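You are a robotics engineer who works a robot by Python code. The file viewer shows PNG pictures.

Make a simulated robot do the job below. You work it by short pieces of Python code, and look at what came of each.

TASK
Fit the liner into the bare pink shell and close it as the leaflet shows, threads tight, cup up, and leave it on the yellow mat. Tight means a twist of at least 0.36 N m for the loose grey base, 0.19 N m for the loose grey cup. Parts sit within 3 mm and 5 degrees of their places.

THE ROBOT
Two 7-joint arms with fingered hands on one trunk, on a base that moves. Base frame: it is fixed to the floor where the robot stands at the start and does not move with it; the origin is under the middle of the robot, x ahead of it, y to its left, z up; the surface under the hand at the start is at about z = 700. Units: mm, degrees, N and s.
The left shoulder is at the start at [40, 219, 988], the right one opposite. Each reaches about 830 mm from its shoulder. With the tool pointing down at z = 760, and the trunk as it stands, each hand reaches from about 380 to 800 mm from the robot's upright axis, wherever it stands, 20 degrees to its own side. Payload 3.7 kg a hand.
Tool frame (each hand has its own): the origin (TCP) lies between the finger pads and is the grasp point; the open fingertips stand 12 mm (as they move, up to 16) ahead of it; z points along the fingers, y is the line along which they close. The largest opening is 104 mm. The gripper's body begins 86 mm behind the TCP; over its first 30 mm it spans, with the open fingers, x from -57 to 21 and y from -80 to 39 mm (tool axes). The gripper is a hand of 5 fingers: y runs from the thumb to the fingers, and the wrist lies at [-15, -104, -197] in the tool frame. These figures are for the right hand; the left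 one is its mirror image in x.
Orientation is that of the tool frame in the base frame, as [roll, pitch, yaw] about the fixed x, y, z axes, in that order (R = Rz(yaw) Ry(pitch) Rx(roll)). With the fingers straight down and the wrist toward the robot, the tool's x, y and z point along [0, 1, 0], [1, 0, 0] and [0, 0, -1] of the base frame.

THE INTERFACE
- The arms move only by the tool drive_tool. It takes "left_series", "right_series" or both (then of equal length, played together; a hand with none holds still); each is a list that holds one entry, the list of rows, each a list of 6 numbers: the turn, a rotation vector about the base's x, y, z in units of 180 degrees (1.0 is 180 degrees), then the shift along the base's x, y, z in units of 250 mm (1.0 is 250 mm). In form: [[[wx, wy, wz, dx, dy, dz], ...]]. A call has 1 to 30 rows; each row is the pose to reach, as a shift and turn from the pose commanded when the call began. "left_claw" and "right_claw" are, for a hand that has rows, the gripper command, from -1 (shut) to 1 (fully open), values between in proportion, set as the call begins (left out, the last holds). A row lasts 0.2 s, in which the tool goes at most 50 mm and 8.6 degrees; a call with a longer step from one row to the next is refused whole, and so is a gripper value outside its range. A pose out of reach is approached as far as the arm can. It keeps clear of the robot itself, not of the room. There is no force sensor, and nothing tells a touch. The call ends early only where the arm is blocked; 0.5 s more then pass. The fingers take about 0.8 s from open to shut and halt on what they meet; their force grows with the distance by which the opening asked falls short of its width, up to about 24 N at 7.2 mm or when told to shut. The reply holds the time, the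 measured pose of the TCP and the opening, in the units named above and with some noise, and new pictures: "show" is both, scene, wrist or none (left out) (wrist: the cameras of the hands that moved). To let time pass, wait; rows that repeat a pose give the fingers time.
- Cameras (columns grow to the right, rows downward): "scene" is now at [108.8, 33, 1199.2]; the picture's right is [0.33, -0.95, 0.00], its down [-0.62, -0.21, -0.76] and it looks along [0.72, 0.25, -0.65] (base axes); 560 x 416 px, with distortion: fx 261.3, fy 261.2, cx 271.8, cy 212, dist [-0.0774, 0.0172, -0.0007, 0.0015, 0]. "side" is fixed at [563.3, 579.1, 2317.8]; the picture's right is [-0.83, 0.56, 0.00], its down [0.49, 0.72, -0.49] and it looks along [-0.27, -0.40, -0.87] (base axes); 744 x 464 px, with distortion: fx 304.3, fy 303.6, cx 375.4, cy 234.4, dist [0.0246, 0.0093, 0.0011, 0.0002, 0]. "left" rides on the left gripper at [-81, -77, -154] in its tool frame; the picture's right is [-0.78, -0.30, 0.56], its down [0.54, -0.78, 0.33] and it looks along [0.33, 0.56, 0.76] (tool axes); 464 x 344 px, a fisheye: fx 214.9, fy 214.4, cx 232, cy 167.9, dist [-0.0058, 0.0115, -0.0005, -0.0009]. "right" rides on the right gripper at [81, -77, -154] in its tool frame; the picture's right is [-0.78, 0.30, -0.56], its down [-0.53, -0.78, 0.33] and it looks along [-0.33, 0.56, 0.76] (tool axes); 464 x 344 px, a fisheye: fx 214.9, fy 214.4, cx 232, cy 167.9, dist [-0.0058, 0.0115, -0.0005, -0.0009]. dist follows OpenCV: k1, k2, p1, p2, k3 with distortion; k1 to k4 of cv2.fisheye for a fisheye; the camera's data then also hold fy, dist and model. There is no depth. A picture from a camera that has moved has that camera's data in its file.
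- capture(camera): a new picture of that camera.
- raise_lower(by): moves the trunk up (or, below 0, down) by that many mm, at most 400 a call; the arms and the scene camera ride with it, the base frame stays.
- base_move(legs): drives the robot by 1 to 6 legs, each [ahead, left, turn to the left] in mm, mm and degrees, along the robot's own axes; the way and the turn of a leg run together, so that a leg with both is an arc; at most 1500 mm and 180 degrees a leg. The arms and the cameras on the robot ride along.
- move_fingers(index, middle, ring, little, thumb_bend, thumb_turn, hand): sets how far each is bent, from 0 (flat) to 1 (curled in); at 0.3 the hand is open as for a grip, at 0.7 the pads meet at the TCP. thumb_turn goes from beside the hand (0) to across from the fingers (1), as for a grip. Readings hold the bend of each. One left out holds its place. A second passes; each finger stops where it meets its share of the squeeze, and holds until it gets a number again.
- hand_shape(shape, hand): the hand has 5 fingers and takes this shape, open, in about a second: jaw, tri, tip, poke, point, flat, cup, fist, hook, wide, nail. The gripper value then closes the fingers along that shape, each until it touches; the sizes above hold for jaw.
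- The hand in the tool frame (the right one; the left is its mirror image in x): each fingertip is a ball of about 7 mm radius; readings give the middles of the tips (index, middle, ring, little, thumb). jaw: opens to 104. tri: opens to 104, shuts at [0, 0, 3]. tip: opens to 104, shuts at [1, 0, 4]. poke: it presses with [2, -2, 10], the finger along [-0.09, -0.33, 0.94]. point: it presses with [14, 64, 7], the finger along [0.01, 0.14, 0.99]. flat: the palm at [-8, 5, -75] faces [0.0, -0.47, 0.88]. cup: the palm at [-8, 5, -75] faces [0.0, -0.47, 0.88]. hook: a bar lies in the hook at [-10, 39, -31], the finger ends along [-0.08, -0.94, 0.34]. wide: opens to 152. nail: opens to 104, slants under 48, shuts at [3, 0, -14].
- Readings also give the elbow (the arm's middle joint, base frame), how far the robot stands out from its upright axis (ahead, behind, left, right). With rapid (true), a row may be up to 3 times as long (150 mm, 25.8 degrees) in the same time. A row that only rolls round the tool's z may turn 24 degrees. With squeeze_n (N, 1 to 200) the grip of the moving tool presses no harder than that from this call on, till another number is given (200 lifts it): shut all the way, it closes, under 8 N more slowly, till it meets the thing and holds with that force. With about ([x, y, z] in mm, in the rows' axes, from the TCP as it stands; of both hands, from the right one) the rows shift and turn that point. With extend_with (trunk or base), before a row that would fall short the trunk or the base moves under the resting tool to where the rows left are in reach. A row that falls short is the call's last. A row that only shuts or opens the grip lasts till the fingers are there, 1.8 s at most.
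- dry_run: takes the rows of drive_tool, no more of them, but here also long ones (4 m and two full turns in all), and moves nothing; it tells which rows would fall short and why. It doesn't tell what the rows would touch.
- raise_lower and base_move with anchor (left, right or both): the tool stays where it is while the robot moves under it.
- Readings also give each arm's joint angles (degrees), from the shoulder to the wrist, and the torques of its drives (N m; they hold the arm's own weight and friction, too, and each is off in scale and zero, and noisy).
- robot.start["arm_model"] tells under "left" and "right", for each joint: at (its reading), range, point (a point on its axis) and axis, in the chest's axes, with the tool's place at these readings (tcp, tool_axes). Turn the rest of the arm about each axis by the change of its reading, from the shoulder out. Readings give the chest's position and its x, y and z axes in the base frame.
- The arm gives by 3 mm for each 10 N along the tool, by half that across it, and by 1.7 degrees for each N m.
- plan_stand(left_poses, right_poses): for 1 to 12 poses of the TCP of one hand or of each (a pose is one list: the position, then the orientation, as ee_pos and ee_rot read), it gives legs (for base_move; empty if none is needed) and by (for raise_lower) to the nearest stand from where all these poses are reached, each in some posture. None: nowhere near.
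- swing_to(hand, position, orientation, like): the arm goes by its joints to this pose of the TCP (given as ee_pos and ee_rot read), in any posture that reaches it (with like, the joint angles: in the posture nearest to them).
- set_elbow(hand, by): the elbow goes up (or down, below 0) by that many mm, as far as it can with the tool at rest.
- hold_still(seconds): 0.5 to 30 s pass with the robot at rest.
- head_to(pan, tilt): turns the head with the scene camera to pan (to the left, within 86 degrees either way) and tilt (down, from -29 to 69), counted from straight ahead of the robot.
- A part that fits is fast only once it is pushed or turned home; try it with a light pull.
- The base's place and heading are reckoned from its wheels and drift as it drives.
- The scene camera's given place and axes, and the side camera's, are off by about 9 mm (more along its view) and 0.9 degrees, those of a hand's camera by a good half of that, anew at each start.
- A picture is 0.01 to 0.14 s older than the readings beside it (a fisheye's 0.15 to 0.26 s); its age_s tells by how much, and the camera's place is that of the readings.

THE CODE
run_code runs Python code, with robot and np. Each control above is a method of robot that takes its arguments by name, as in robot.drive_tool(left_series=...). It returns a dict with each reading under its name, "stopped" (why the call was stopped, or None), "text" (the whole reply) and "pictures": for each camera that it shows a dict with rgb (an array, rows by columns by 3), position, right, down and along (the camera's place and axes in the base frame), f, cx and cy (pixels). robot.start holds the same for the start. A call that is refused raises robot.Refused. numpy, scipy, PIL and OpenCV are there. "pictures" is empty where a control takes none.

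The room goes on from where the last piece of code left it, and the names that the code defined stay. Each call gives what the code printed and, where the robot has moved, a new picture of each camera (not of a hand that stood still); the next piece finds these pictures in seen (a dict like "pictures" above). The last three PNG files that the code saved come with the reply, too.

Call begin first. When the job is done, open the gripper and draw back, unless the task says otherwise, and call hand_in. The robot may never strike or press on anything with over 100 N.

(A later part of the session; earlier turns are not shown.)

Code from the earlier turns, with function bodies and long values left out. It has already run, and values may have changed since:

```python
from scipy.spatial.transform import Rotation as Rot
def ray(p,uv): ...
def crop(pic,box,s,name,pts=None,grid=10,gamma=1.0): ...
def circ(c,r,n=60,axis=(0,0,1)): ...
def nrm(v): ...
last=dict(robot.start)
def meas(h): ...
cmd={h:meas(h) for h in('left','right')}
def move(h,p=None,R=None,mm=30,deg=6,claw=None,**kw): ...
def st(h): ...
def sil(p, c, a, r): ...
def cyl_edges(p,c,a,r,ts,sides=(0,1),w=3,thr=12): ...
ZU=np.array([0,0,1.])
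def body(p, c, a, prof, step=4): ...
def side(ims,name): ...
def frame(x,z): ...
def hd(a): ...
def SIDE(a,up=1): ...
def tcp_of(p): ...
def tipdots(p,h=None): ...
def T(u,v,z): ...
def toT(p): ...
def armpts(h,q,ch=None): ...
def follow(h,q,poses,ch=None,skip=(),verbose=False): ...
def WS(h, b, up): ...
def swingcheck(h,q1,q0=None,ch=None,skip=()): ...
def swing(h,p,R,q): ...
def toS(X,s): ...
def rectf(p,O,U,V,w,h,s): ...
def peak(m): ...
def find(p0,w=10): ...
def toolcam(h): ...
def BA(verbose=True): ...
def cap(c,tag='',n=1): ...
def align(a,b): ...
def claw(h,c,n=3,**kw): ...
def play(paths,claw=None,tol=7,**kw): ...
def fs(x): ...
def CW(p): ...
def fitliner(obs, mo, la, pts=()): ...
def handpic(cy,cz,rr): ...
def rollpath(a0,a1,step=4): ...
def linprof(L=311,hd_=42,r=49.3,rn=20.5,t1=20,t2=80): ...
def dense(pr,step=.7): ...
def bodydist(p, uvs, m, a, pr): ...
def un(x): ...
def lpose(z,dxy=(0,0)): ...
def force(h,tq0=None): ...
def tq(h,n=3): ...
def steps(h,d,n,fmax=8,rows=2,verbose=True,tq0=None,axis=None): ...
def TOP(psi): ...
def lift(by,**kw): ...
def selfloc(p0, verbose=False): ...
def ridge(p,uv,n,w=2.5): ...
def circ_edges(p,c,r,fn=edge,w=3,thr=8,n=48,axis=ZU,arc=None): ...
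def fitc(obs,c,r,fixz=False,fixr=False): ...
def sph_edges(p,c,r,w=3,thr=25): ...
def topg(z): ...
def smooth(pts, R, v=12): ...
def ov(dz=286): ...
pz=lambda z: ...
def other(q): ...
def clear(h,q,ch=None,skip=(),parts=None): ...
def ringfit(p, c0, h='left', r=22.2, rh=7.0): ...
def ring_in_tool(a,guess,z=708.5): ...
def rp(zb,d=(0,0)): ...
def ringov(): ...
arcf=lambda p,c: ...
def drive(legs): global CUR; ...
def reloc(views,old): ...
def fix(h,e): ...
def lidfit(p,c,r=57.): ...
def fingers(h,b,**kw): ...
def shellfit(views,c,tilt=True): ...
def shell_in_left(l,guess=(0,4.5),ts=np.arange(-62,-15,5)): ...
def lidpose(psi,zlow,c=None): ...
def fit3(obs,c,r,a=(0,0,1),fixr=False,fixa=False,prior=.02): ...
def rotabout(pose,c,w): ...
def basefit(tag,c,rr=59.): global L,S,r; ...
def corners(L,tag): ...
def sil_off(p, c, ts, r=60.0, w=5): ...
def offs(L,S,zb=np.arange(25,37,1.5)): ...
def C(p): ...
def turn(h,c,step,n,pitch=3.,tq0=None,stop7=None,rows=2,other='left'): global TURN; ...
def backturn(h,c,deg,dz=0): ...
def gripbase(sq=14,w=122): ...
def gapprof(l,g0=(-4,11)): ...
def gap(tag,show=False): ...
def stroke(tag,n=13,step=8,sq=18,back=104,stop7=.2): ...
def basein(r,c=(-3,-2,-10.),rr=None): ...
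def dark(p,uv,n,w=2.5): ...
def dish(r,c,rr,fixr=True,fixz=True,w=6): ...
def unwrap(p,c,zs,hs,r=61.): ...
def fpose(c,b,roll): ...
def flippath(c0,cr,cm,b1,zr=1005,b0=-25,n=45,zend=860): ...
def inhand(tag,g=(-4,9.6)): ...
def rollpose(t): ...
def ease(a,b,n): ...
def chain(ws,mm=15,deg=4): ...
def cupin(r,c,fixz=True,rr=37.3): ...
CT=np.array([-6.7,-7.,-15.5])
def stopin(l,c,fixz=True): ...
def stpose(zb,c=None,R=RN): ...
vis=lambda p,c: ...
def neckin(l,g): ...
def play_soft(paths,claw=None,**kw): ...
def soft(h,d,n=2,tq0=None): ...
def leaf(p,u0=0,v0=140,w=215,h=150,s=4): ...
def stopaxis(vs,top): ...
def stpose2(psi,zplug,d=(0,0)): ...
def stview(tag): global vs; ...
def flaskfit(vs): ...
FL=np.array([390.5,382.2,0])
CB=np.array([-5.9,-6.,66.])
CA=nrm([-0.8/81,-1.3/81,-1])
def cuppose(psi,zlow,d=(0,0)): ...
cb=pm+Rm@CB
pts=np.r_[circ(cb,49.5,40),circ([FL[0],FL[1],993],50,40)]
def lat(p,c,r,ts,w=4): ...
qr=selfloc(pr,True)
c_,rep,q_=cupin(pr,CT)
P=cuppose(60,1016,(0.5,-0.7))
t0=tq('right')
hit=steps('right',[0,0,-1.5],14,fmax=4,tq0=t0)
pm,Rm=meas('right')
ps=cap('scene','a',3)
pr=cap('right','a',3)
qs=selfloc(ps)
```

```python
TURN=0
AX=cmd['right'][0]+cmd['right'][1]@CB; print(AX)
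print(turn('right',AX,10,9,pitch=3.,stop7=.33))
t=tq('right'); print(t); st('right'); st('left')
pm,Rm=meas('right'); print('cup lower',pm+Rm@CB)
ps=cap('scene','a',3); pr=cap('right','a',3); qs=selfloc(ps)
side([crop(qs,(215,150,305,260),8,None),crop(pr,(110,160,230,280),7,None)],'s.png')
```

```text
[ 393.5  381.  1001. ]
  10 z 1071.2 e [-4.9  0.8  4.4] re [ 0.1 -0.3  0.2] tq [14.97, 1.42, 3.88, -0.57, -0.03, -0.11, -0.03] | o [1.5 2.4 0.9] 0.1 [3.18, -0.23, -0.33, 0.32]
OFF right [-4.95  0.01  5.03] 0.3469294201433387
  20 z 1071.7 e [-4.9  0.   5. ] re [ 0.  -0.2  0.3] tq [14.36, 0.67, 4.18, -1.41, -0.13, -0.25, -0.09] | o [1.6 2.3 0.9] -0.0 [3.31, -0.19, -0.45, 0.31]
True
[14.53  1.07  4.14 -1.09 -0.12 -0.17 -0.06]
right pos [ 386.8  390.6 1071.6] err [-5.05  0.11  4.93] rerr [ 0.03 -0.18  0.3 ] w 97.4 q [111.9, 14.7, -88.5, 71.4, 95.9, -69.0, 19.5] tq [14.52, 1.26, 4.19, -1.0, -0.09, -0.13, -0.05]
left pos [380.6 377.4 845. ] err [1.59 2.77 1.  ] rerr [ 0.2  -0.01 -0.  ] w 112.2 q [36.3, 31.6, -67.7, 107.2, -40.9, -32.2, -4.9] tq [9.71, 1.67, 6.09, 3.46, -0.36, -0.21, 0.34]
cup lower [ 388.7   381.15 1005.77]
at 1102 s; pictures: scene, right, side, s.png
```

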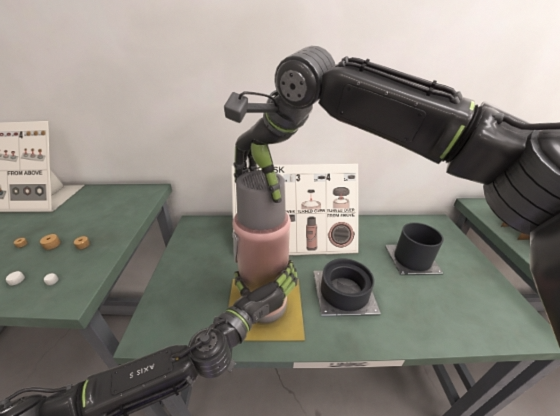

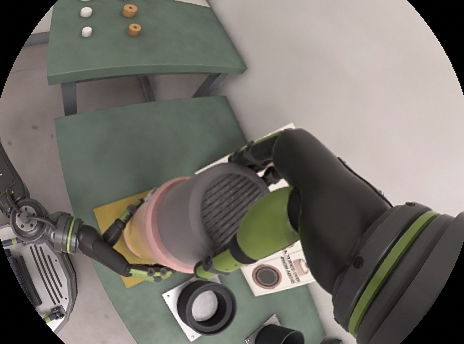

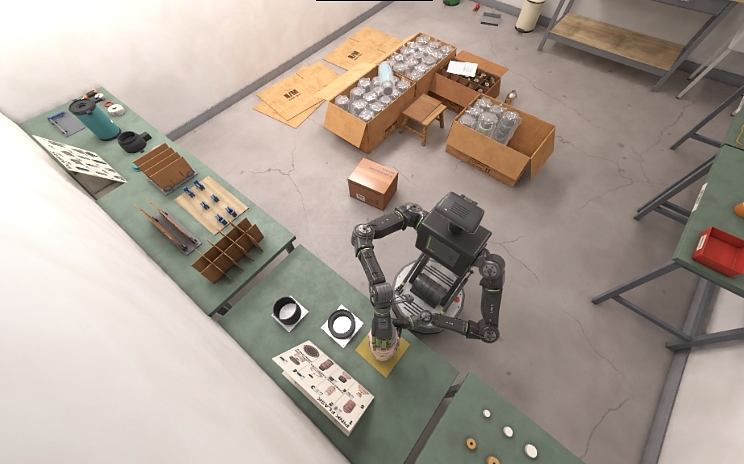

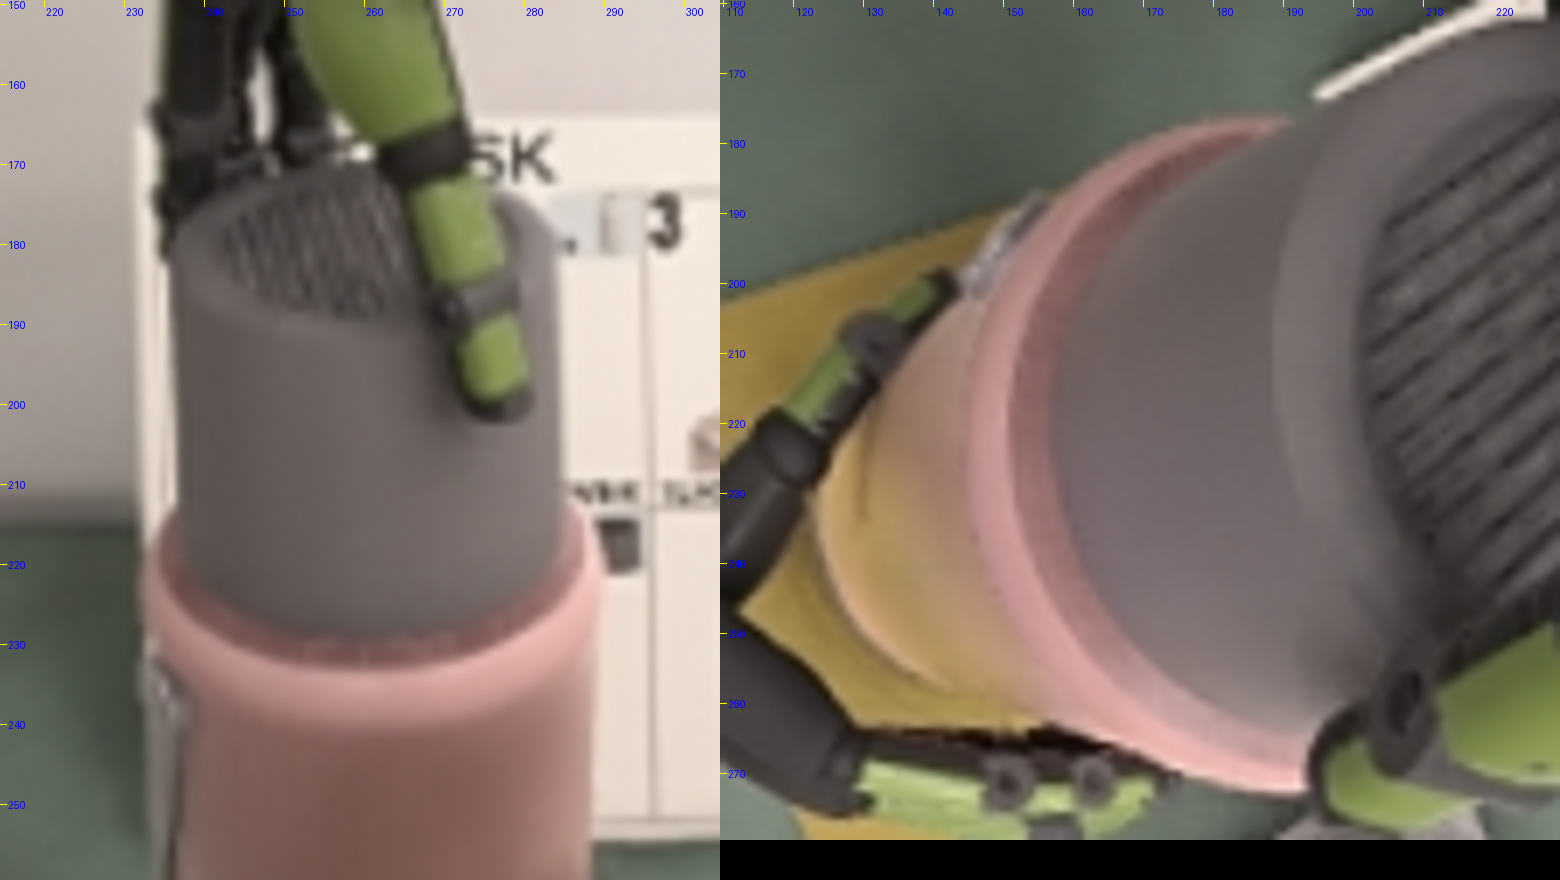

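```python
def turn2(h,c,step,n,pitch=3.,stop7=None,rows=2,other='left'):
    global TURN
    for i in range(n):
        P_=[]
        for k in range(1,rows+1):
            p,R=rotabout(cmd[h],c,[0,0,-step*k/rows]); P_.append((p-[0,0,pitch*step*k/rows/360],R))
        play_soft({h:P_}); TURN+=step; p,R=meas(h); re=np.degrees(Rot.from_matrix(R@cmd[h][1].T).as_rotvec())
        po,Ro=meas(other); reo=np.degrees(Rot.from_matrix(Ro@cmd[other][1].T).as_rotvec()); t=last[h+'_joint torques']
        e=p-cmd[h][0]
        print('%4.0f z %.1f'%(TURN,p[2]),'e',e.round(1),'re',re.round(1),'tq',t,'w',last[h+'_width'],'| o',(po-cmd[other][0]).round(1),reo[2].round(1),last[other+'_joint torques'][3:])
        if last.get('stopped') or np.linalg.norm(e)>13 or np.abs(re).max()>3 or (stop7 and abs(t[6]+.04)>stop7): return True
    return False
print(turn2('right',AX,10,7,pitch=3.,stop7=.3))
t=tq('right'); print(t); st('right'); st('left')
pm,Rm=meas('right'); print('cup lower',pm+Rm@CB)
ps=cap('scene','a',3); pr=cap('right','a',3); qs=selfloc(ps)
side([crop(qs,(215,150,305,260),8,None),crop(pr,(110,160,230,280),7,None)],'s.png')
```

```text
30 z 1071.6 e [-3.8  0.2  5. ] re [ 0.1 -0.1  0.1] tq [14.38, 1.36, 3.34, -1.61, -0.59, -0.3, -0.08] w 97.8 | o [1.8 2.7 1. ] -0.0 [3.53, -0.17, -0.41, 0.28]
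  40 z 1071.1 e [-3.9 -0.3  4.6] re [0.1 0.  0.1] tq [14.82, 1.97, 3.57, -1.75, -0.57, -0.43, -0.1] w 97.5 | o [1.7 2.6 1. ] -0.0 [3.66, -0.26, -0.58, 0.26]
  50 z 1071.5 e [-4.   0.8  5.1] re [0.1 0.1 0.2] tq [14.05, 2.04, 2.84, -2.49, -0.67, -0.54, -0.11] w 97.5 | o [1.7 2.7 1. ] -0.1 [3.35, -0.32, -0.42, 0.27]
  60 z 1071.3 e [-4.3  1.4  5. ] re [ 0.3 -0.   0.2] tq [13.87, 2.07, 2.71, -2.34, -0.49, -0.64, -0.11] w 97.5 | o [1.7 2.6 1. ] -0.1 [3.63, -0.39, -0.58, 0.26]
  70 z 1071.4 e [-4.  -0.2  5.1] re [-0.  -0.1  0.1] tq [13.92, 2.65, 2.28, -2.27, -0.72, -0.7, -0.11] w 98.0 | o [1.9 2.6 1. ] -0.1 [3.74, -0.33, -0.6, 0.24]
  80 z 1070.5 e [-3.7  1.3  4.3] re [-0.  -0.1 -0. ] tq [13.12, 3.11, 1.81, -2.81, -0.63, -0.75, -0.1] w 98.3 | o [1.9 2.7 1. ] -0.1 [3.6, -0.29, -0.65, 0.24]
  90 z 1070.1 e [-3.4  1.6  4. ] re [-0.  -0.   0.1] tq [13.55, 4.1, 2.28, -2.42, -0.95, -0.44, -0.04] w 98.4 | o [2.1 2.7 0.9] -0.2 [3.55, -0.32, -0.58, 0.26]
False
[13.84  3.61  2.2  -2.63 -0.85 -0.47 -0.08]
right pos [ 398.4  387.4 1070.1] err [-3.45  1.6   4.02] rerr [-0.06 -0.11  0.1 ] w 98.4 q [119.1, -3.0, -101.0, 59.1, 84.8, -94.7, 87.2] tq [13.85, 3.8, 2.21, -2.56, -0.83, -0.45, -0.07]
left pos [380.8 377.2 844.9] err [1.79 2.57 0.9 ] rerr [ 0.19 -0.05 -0.1 ] w 111.5 q [35.9, 31.3, -67.5, 106.7, -41.5, -31.9, -4.5] tq [9.83, 2.29, 5.84, 3.42, -0.32, -0.57, 0.28]
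cup lower [ 390.18  382.52 1004.26]
at 1109 s; pictures: scene, right, side, s.png
```

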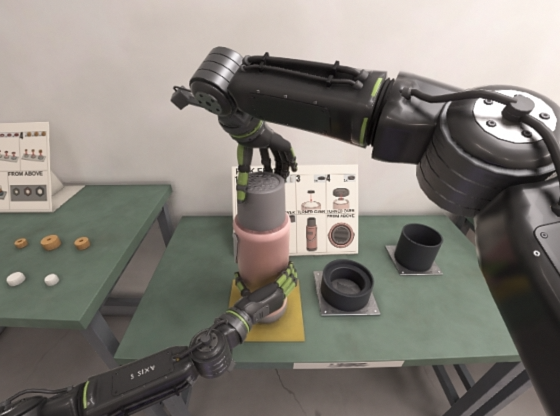

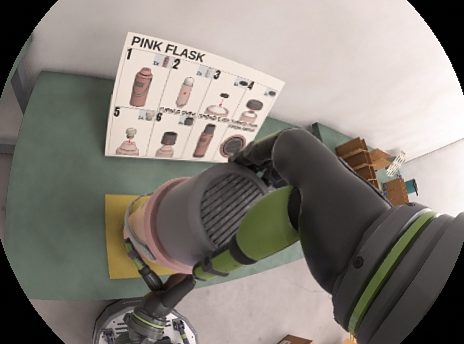

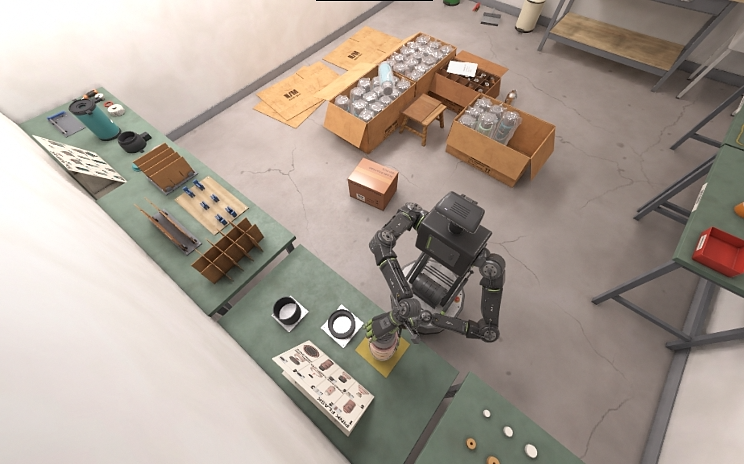

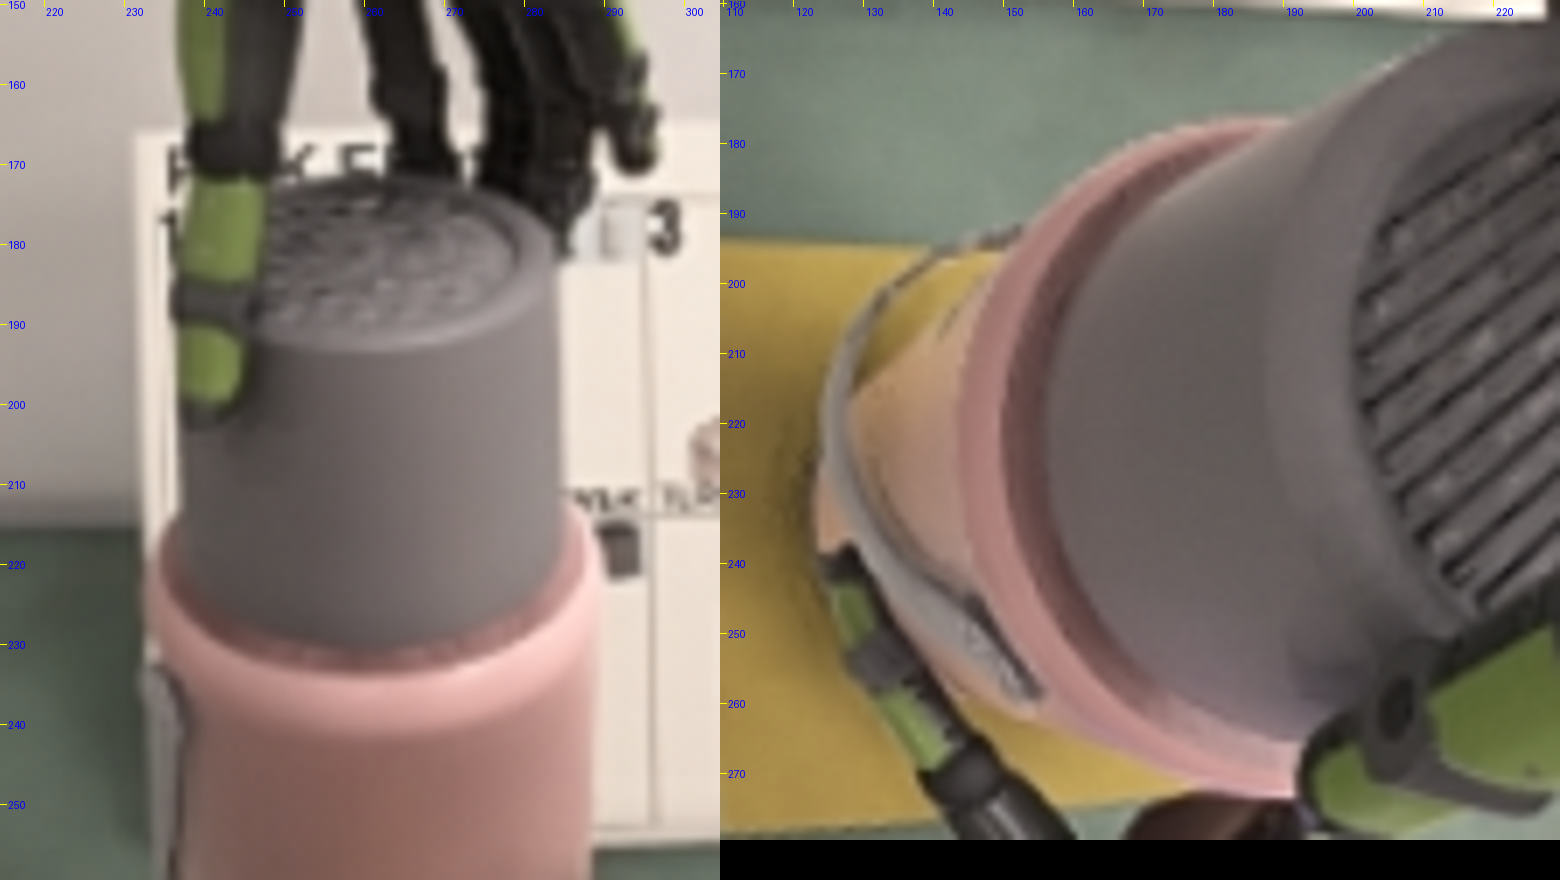

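```python
t1=tq('right',2)
for i in range(5):
    soft('right',[0,0,1.6],2,t1); print('   left',(meas('left')[0]-cmd['left'][0]).round(1),last['left_joint torques'])
```

```text
z 1070.3 err [-3.7  1.3  2.6] F [ 3.2  3.4 -0.4] M [-0.48  0.54 -0.23] w 98.3
   left [1.9 2.6 1. ] [9.52, 1.94, 6.4, 2.99, -0.39, -0.6, 0.29]
z 1070.3 err [-4.2  1.3  1. ] F [ 1.7 -0.6 -5.4] M [ 0.36 -0.19  0.16] w 98.3
   left [1.8 2.5 0.9] [9.95, 2.65, 6.02, 3.49, -0.26, -0.68, 0.25]
z 1070.8 err [-4.1  1.1 -0.1] F [ 2.6  1.7 -6.4] M [-0.11  0.21 -0.08] w 98.0
   left [1.9 2.5 0.9] [10.1, 2.76, 5.74, 3.35, -0.23, -0.66, 0.27]
z 1073.0 err [-4.4 -0.5  0.5] F [ 2.8  1.5 -9. ] M [-0.12  0.37 -0.1 ] w 97.6
   left [2.1 2.4 1. ] [10.04, 2.42, 5.87, 2.96, -0.16, -0.67, 0.27]
z 1075.0 err [-3.7  0.4  0.9] F [  1.4  -0.6 -10.9] M [ 0.21 -0.11  0.04] w 97.1
   left [2.3 2.7 1. ] [9.24, 2.67, 5.89, 3.49, -0.4, -0.48, 0.31]
at 1113 s; pictures: scene, right, side
```

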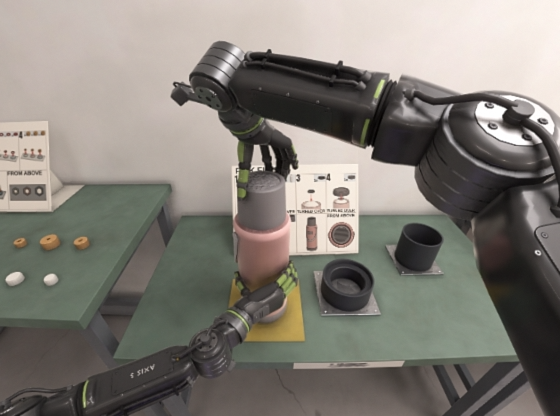

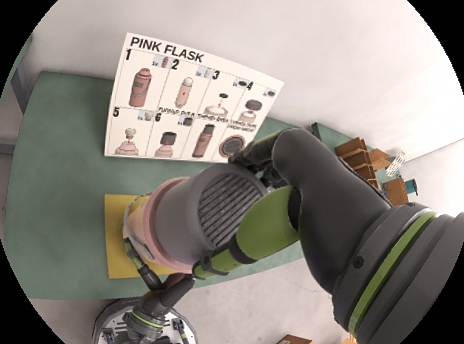

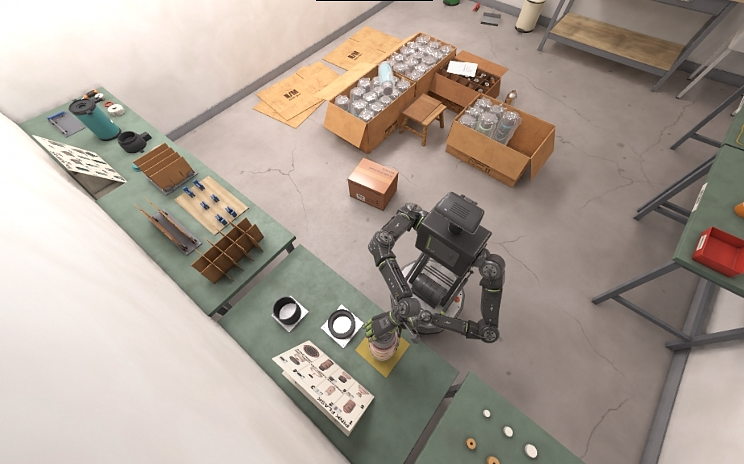

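```python
ps2=cap('scene','a',3); pr2=cap('right','a',3)
side([crop(ps,(225,155,300,245),8,None),crop(ps2,(225,155,300,245),8,None)],'s.png')
side([crop(pr,(130,150,280,280),5,None),crop(pr2,(130,150,280,280),5,None)],'w.png')
print(cupin(pr,CT,fixz=False)[:2],cupin(pr2,CT,fixz=False)[:2]); print(last['right_fingertips'])
```

```text
(array([ -6.99,  -7.44, -14.94]), [(32, 0.14)]) (array([ -6.24,  -7.15, -12.41]), [(33, 0.18)])
[[8.1, 51.8, 4.9], [-11.0, 46.7, 3.8], [-29.1, 40.2, 0.9], [-44.7, 60.9, -22.4], [2.9, -59.3, 1.7]]
at 1113 s; pictures: s.png, w.png
```

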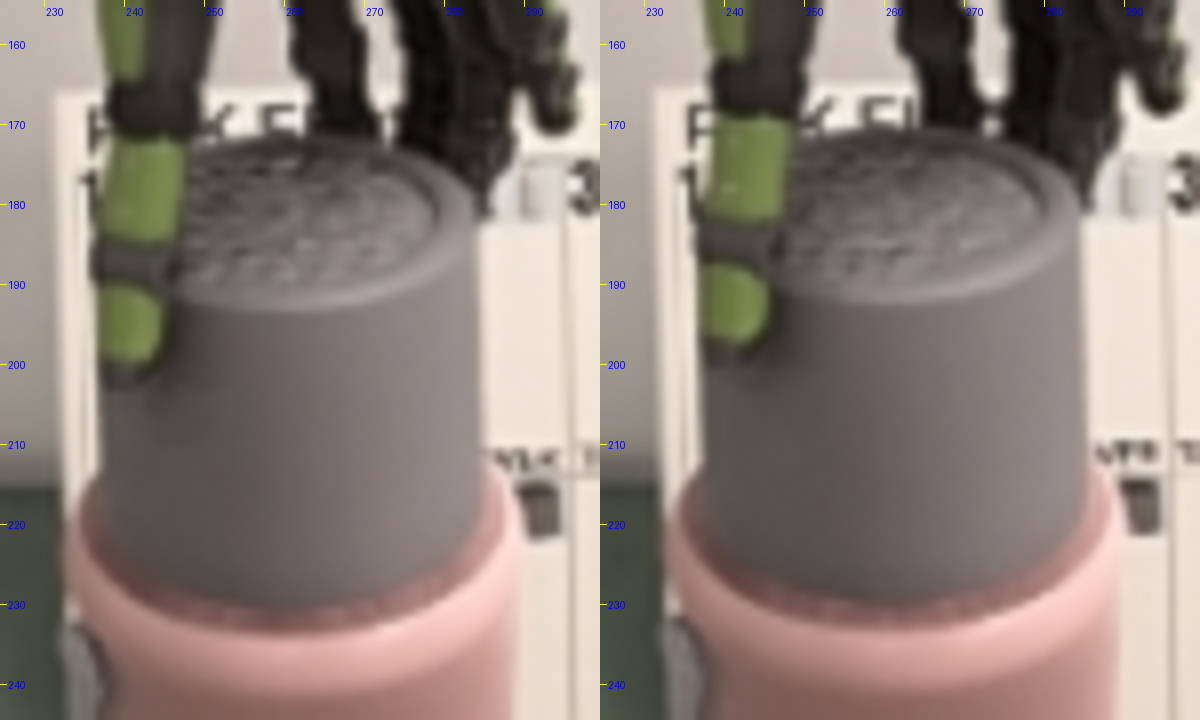

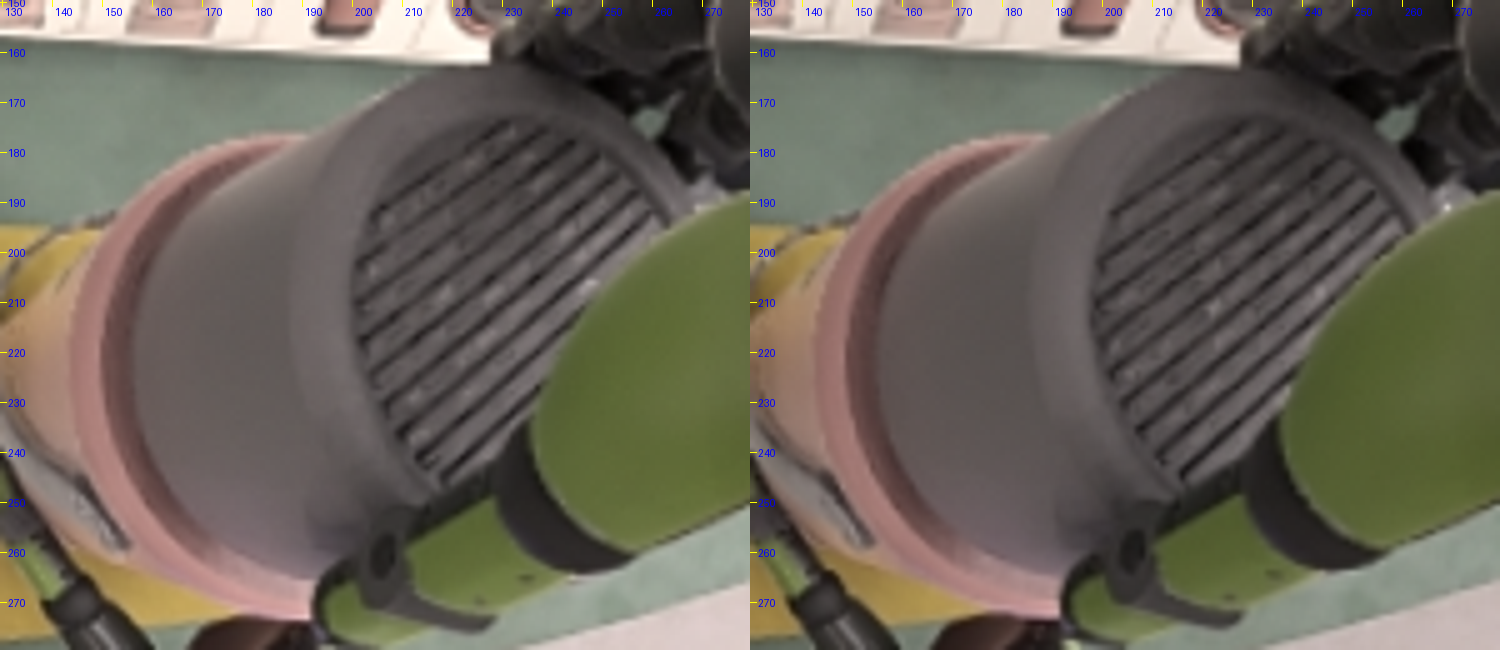

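```python
soft('right',[0,0,-4],2,t1)
claw('right',110/76-1,4,squeeze_n=12)
claw('right',1.,5)
move('right',cmd['right'][0]+[0,0,14],mm=7)
# back to psi=65
R0=cmd['right'][1]
backturn('right',AX,95)
st('right'); st('left')
pr=cap('right','a',3); ps=cap('scene','a',3)
pm,Rm=meas('right')
c_,rep,q_=cupin(pr,Rm.T@(np.array([FL[0],FL[1],1086])-pm),fixz=False); print(c_,rep,pm+Rm@c_)
side([crop(ps,(205,130,315,245),7,None),crop(pr,(130,130,300,290),5,None)],'s.png')
```

```text
z 1073.8 err [-4.6  1.   3.7] F [-0.4  0.3 -3.2] M [ 0.1  -0.19 -0.04] w 97.4
right w 108.1 tips [[6.4, 59.3, 3.1], [-11.2, 61.3, 2.1], [-28.2, 63.0, -1.1], [-42.9, 60.2, -20.5], [0.3, -63.6, 0.3]] bend [0.29, 0.29, 0.28, 0.27, 0.38, 0.97]
right w 151.8 tips [[5.9, 83.6, -14.0], [-10.3, 82.9, -13.1], [-27.3, 83.9, -16.6], [-44.5, 76.1, -35.7], [-0.4, -83.8, -15.2]] bend [0.14, 0.16, 0.13, 0.01, 0.0, 1.0]
right pos [ 385.1  388.2 1087.3] err [-2.9  -0.7   3.22] rerr [0.13 0.05 0.2 ] w 151.8 q [105.4, 12.2, -74.8, 60.6, 102.4, -77.7, -13.1] tq [16.78, 1.1, 5.07, -0.22, 0.03, 0.65, -0.01]
left pos [380.3 376.9 845.3] err [1.29 2.27 1.3 ] rerr [-0.02 -0.1   0.1 ] w 111.1 q [36.3, 31.5, -67.6, 107.3, -40.9, -32.4, -4.9] tq [9.49, 0.89, 4.87, 4.0, -0.19, 0.08, 0.3]
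[-8.46 -4.48  2.97] [(41, 0.14)] [ 392.9   382.57 1084.46]
at 1121 s; pictures: scene, right, side, s.png
```

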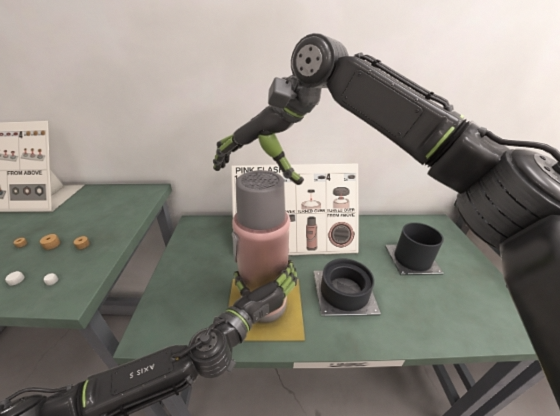

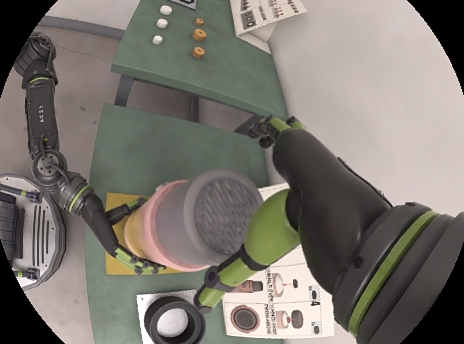

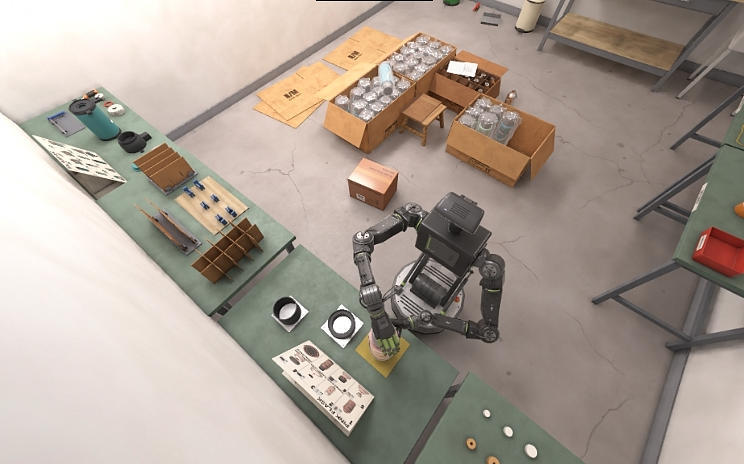

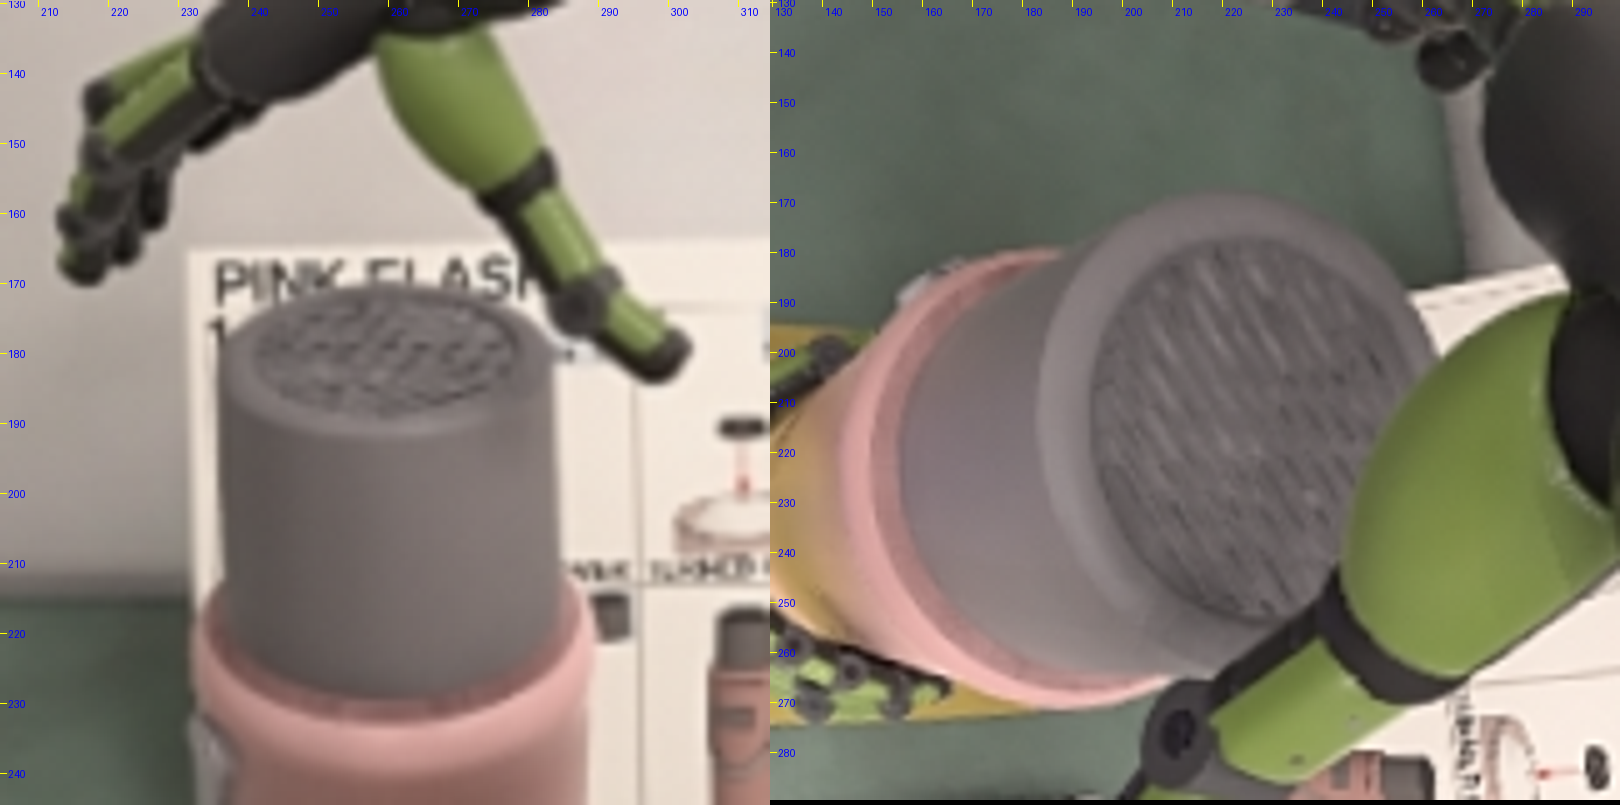

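```python
HOV=(cmd['right'][0].copy(),cmd['right'][1].copy())
def grip_cup(z,sq=12):
    move('right',[cmd['right'][0][0],cmd['right'][0][1],z],mm=7)
    play({'right':[cmd['right']]*5},{'right':108/76-1},squeeze_n=sq)
    claw('right',96/76-1,5,squeeze_n=sq)
    fingers('right',.52,little=.25)
    st('right'); print('left',(meas('left')[0]-cmd['left'][0]).round(1),last['left_width'])
grip_cup(1065)
print(turn2('right',AX,9.5,10,pitch=3.,stop7=.3))
ps=cap('scene','a',3); pr=cap('right','a',3)
print(cupin(pr,CT,fixz=False)[:2])
side([crop(ps,(205,130,315,245),7,None),crop(pr,(130,130,300,290),5,None)],'s.png')
```

```text
right w 94.0 tips [[5.7, 55.2, 4.1], [-11.0, 54.7, 3.5], [-26.4, 55.1, 0.2], [-42.9, 54.2, -18.0], [-0.3, -57.4, 1.8]] bend [0.33, 0.33, 0.33, 0.34, 0.34, 0.97]
right w 92.3 [[7.4, 47.2, 6.3], [-12.7, 49.2, 3.9], [-29.3, 43.0, 1.0], [-44.2, 60.2, -21.1], [0.3, -59.8, 1.4]]
right pos [ 385.1  389.3 1068.3] err [-2.9  0.4  3.3] rerr [0.23 0.03 0.2 ] w 92.3 q [103.1, 13.4, -75.2, 63.4, 101.1, -75.8, -12.3] tq [16.78, 1.95, 4.82, -0.52, -0.15, -0.05, -0.09]
left [1.4 2.1 1.3] 111.1
 100 z 1067.7 e [-4.7 -0.1  2.8] re [ 0.3 -0.1  0.3] tq [15.65, 1.84, 4.52, -0.42, -0.24, -0.02, -0.05] w 92.3 | o [2.8 3.3 0.2] -0.2 [3.42, -0.04, -0.18, 0.34]
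 109 z 1067.0 e [-3.8  0.7  2.2] re [ 0.  -0.2 -0.1] tq [15.38, 1.8, 4.53, -0.63, -0.31, -0.1, -0.05] w 92.3 | o [2.7 3.3 0.2] -0.2 [3.6, -0.2, -0.49, 0.3]
 118 z 1066.6 e [-4.2  0.5  1.8] re [ 0.2 -0.2 -0. ] tq [16.44, 1.65, 4.93, -1.34, -0.56, -0.08, -0.07] w 92.3 | o [2.9 3.1 0.3] -0.2 [3.52, -0.31, -0.44, 0.32]
 128 z 1067.4 e [-4.8  0.7  2.7] re [ 0.1  0.  -0.1] tq [16.42, 2.15, 4.42, -2.02, -0.82, -0.32, -0.1] w 92.3 | o [2.8 3.2 0.1] -0.1 [3.34, -0.15, -0.63, 0.28]
 138 z 1066.1 e [-5.1  1.   1.5] re [0.1 0.2 0.1] tq [16.41, 1.83, 4.62, -2.13, -0.72, -0.34, -0.08] w 92.3 | o [2.7 3.4 0. ] -0.1 [3.19, -0.34, -0.61, 0.29]
 147 z 1066.8 e [-4.8  1.1  2.3] re [ 0.2 -0.1 -0.3] tq [15.39, 1.96, 4.0, -1.97, -0.45, -0.55, -0.1] w 92.3 | o [2.6 3.4 0. ] -0.1 [3.11, -0.28, -0.56, 0.32]
 156 z 1066.8 e [-4.3 -0.1  2.4] re [0.3 0.1 0.2] tq [16.3, 3.05, 3.92, -2.43, -1.05, -0.65, -0.1] w 92.3 | o [2.8 3.1 0.2] -0.2 [3.03, -0.12, -0.68, 0.28]
 166 z 1067.6 e [-5.1  1.6  3.2] re [ 0.2 -0.  -0. ] tq [15.51, 3.07, 3.27, -2.53, -0.82, -0.82, -0.13] w 92.3 | o [2.5 3.2 0.2] -0.2 [2.88, -0.31, -0.79, 0.29]
 176 z 1065.7 e [-3.6  1.4  1.4] re [ 0.2 -0.  -0. ] tq [16.02, 3.41, 3.37, -2.41, -0.97, -0.76, -0.13] w 92.3 | o [2.6 3.2 0.2] -0.2 [3.19, -0.15, -0.73, 0.26]
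 185 z 1067.2 e [-3.3  1.5  3. ] re [ 0.3  0.  -0.3] tq [14.98, 3.62, 2.71, -2.64, -0.9, -0.94, -0.14] w 92.3 | o [2.6 3.1 0.2] -0.2 [3.18, -0.26, -0.8, 0.31]
False
(array([ -7.36,  -8.47, -19.55]), [(34, 0.17)])
at 1135 s; pictures: scene, right, side, s.png
```

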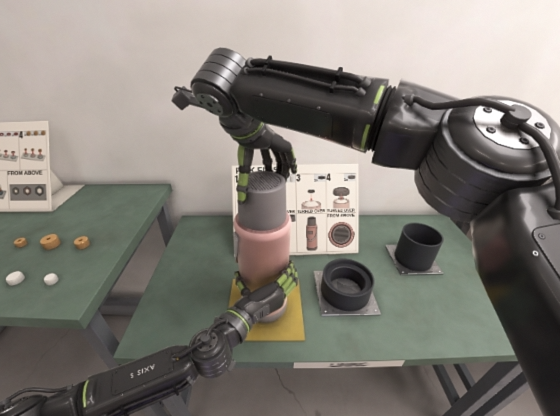

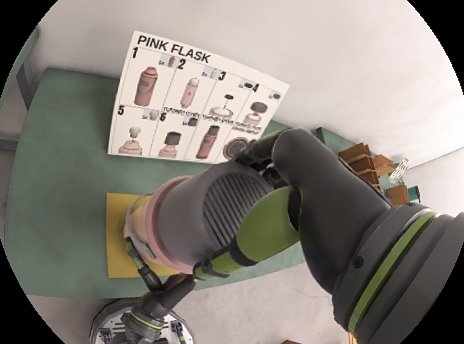

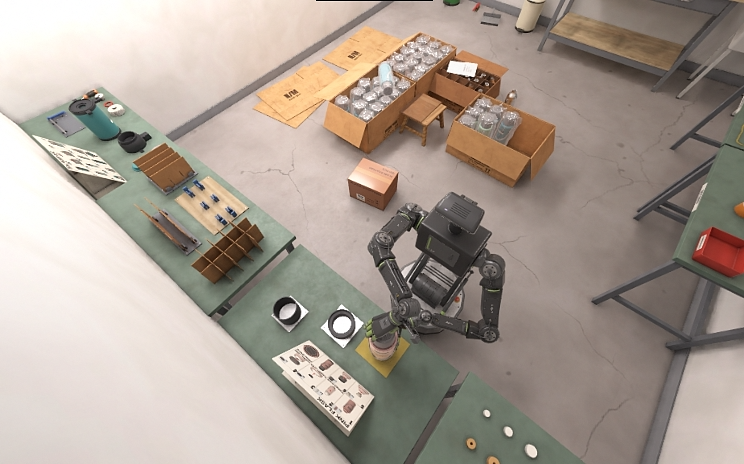

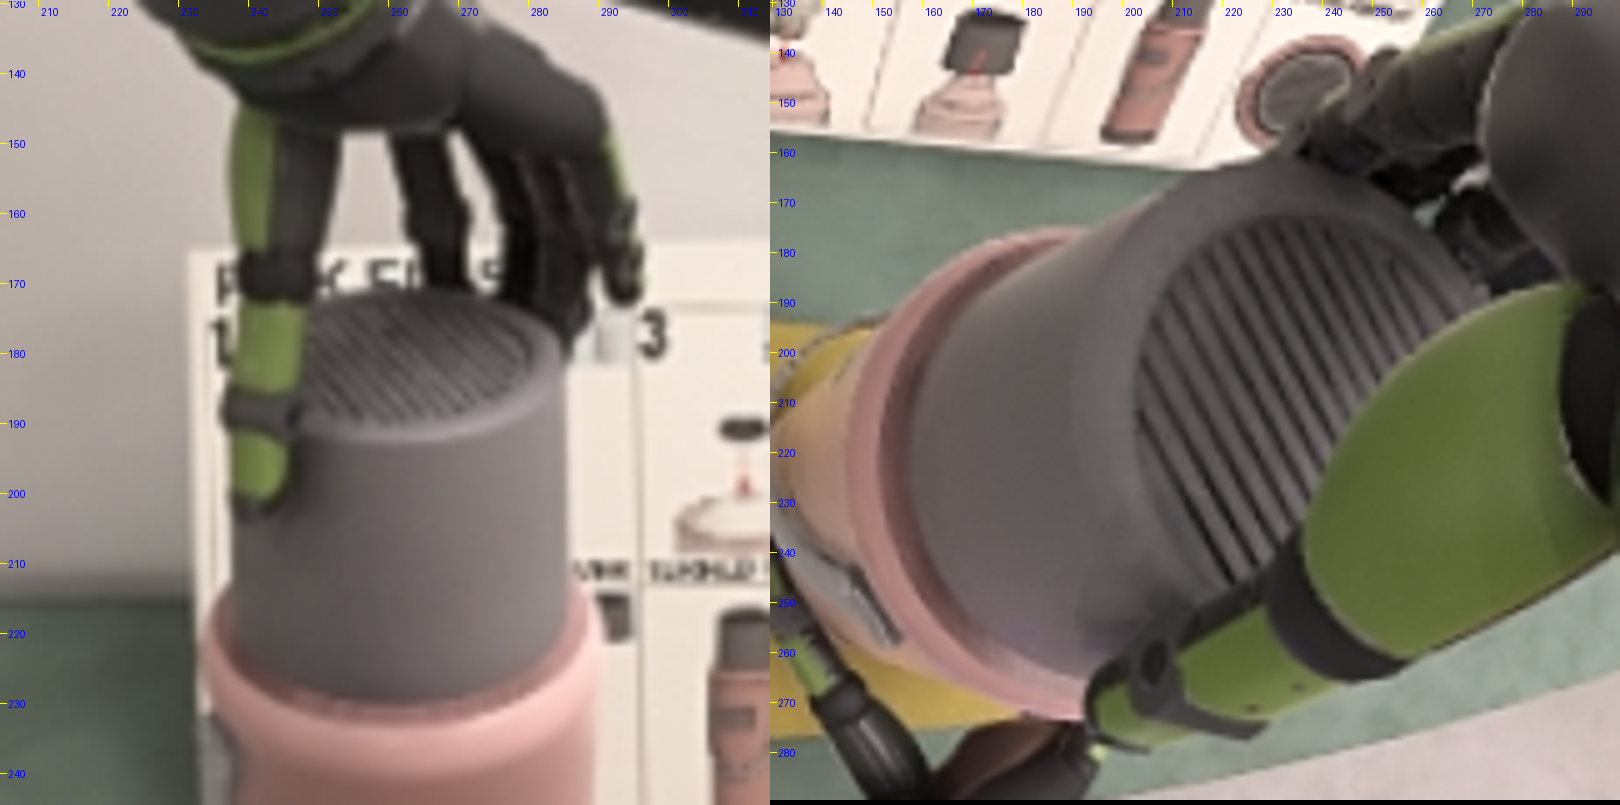

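```python
def release_back():
    play_soft({'right':[cmd['right']]*4},right_claw=110/76-1,squeeze_n=12)
    play({'right':[cmd['right']]*5},{'right':1.})
    move('right',[cmd['right'][0][0],cmd['right'][0][1],HOV[0][2]-2],mm=8)
    d=np.degrees(Rot.from_matrix(HOV[1]@cmd['right'][1].T).as_rotvec())[2]
    backturn('right',AX,d)
    pr=cap('right','a',3); pm,Rm=meas('right')
    c_,rep,q_=cupin(pr,Rm.T@(np.array([FL[0]+1,FL[1],1084])-pm),fixz=False); print('hover: cup in tool',c_,rep,'world',pm+Rm@c_,'left',(meas('left')[0]-cmd['left'][0]).round(1),last['left_width'])
    return pr
ph=release_back()
grip_cup(1064)
print(turn2('right',AX,9.5,10,pitch=3.,stop7=.3))
ps=cap('scene','a',3); pr=cap('right','a',3)
print(cupin(pr,CT,fixz=False)[:2])
side([crop(ps,(215,150,305,245),7,None),crop(ph,(130,150,280,290),4,None),crop(pr,(130,150,280,290),4,None)],'s.png')
```

```text
hover: cup in tool [-7.9  -2.34  1.68] [(41, 0.21)] world [ 392.54  384.8  1082.15] left [2.  3.3 1.2] 113.2
right w 93.6 tips [[6.2, 54.8, 3.8], [-11.0, 54.5, 4.0], [-27.0, 56.6, -0.6], [-42.6, 53.3, -16.9], [0.4, -56.2, 2.4]] bend [0.34, 0.33, 0.33, 0.34, 0.34, 0.98]
right w 94.2 [[8.0, 48.3, 6.0], [-11.2, 47.9, 4.0], [-29.4, 41.8, 0.6], [-43.6, 58.0, -19.8], [1.3, -61.0, 1.8]]
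right pos [ 384.5  389.8 1066.7] err [-3.5  0.9  2.7] rerr [-0.08 -0.02  0.29] w 94.2 q [103.6, 13.3, -76.2, 63.1, 101.9, -75.6, -12.6] tq [17.04, 0.91, 4.79, -0.6, 0.01, -0.09, -0.09]
left [2.5 2.  0.2] 111.4
 194 z 1067.8 e [-3.9  0.9  3.9] re [0.  0.3 0.1] tq [16.3, 2.1, 4.22, -0.43, -0.31, -0.04, -0.08] w 94.6 | o [2.5 2.1 0.2] -0.1 [3.45, -0.34, -0.4, 0.23]
 204 z 1067.8 e [-3.9  1.3  4. ] re [-0.2 -0.2  0.1] tq [15.9, 2.26, 4.52, -0.64, -0.45, -0.19, -0.08] w 94.6 | o [2.5 2.1 0.2] -0.1 [3.65, -0.4, -0.55, 0.22]
 214 z 1067.1 e [-3.7  1.   3.3] re [-0.2  0.1  0.1] tq [16.49, 2.4, 4.77, -1.09, -0.51, -0.17, -0.07] w 94.7 | o [2.5 2.1 0.2] -0.1 [3.83, -0.39, -0.62, 0.23]
 223 z 1066.6 e [-3.1  0.8  2.9] re [ 0.1  0.1 -0. ] tq [15.72, 2.72, 4.38, -1.23, -0.61, -0.42, -0.09] w 94.7 | o [2.5 2.1 0.2] -0.1 [3.72, -0.54, -0.54, 0.28]
 232 z 1067.3 e [-4.   1.6  3.7] re [0.1 0.  0.2] tq [15.53, 2.04, 4.36, -2.22, -0.82, -0.4, -0.14] w 94.7 | o [2.7 2.2 0.2] -0.1 [3.75, -0.46, -0.5, 0.24]
 242 z 1067.7 e [-5.   1.7  4.2] re [-0.1  0.1 -0. ] tq [15.21, 2.65, 3.51, -2.31, -0.81, -0.63, -0.15] w 94.7 | o [2.7 2.1 0.5] -0.0 [3.87, -0.35, -0.68, 0.21]
 252 z 1065.9 e [-3.5  0.7  2.5] re [ 0.2  0.  -0. ] tq [15.11, 2.58, 3.32, -1.96, -0.76, -0.77, -0.13] w 94.7 | o [2.6 2.  0.5] -0.0 [3.2, -0.27, -0.75, 0.21]
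 261 z 1066.5 e [-5.4  0.5  3.1] re [ 0.2 -0.   0.3] tq [16.08, 3.04, 3.71, -2.48, -0.94, -0.77, -0.13] w 94.4 | o [2.2 2.  0.3] -0.1 [3.53, -0.22, -0.81, 0.23]
 270 z 1067.0 e [-4.9  2.4  3.7] re [ 0.1 -0.1 -0.1] tq [14.79, 3.27, 3.02, -2.43, -0.87, -0.93, -0.16] w 94.4 | o [2.2 2.  0.3] -0.1 [3.13, -0.36, -0.79, 0.3]
 280 z 1065.9 e [-4.7  1.2  2.7] re [ 0.2 -0.2  0.4] tq [14.82, 4.27, 2.53, -2.37, -0.76, -0.95, -0.19] w 94.4 | o [2.2 2.  0.4] -0.1 [3.33, -0.46, -0.77, 0.34]
False
(array([ -7.53,  -7.27, -17.99]), [(34, 0.26)])
at 1157 s; pictures: scene, side, s.png
```

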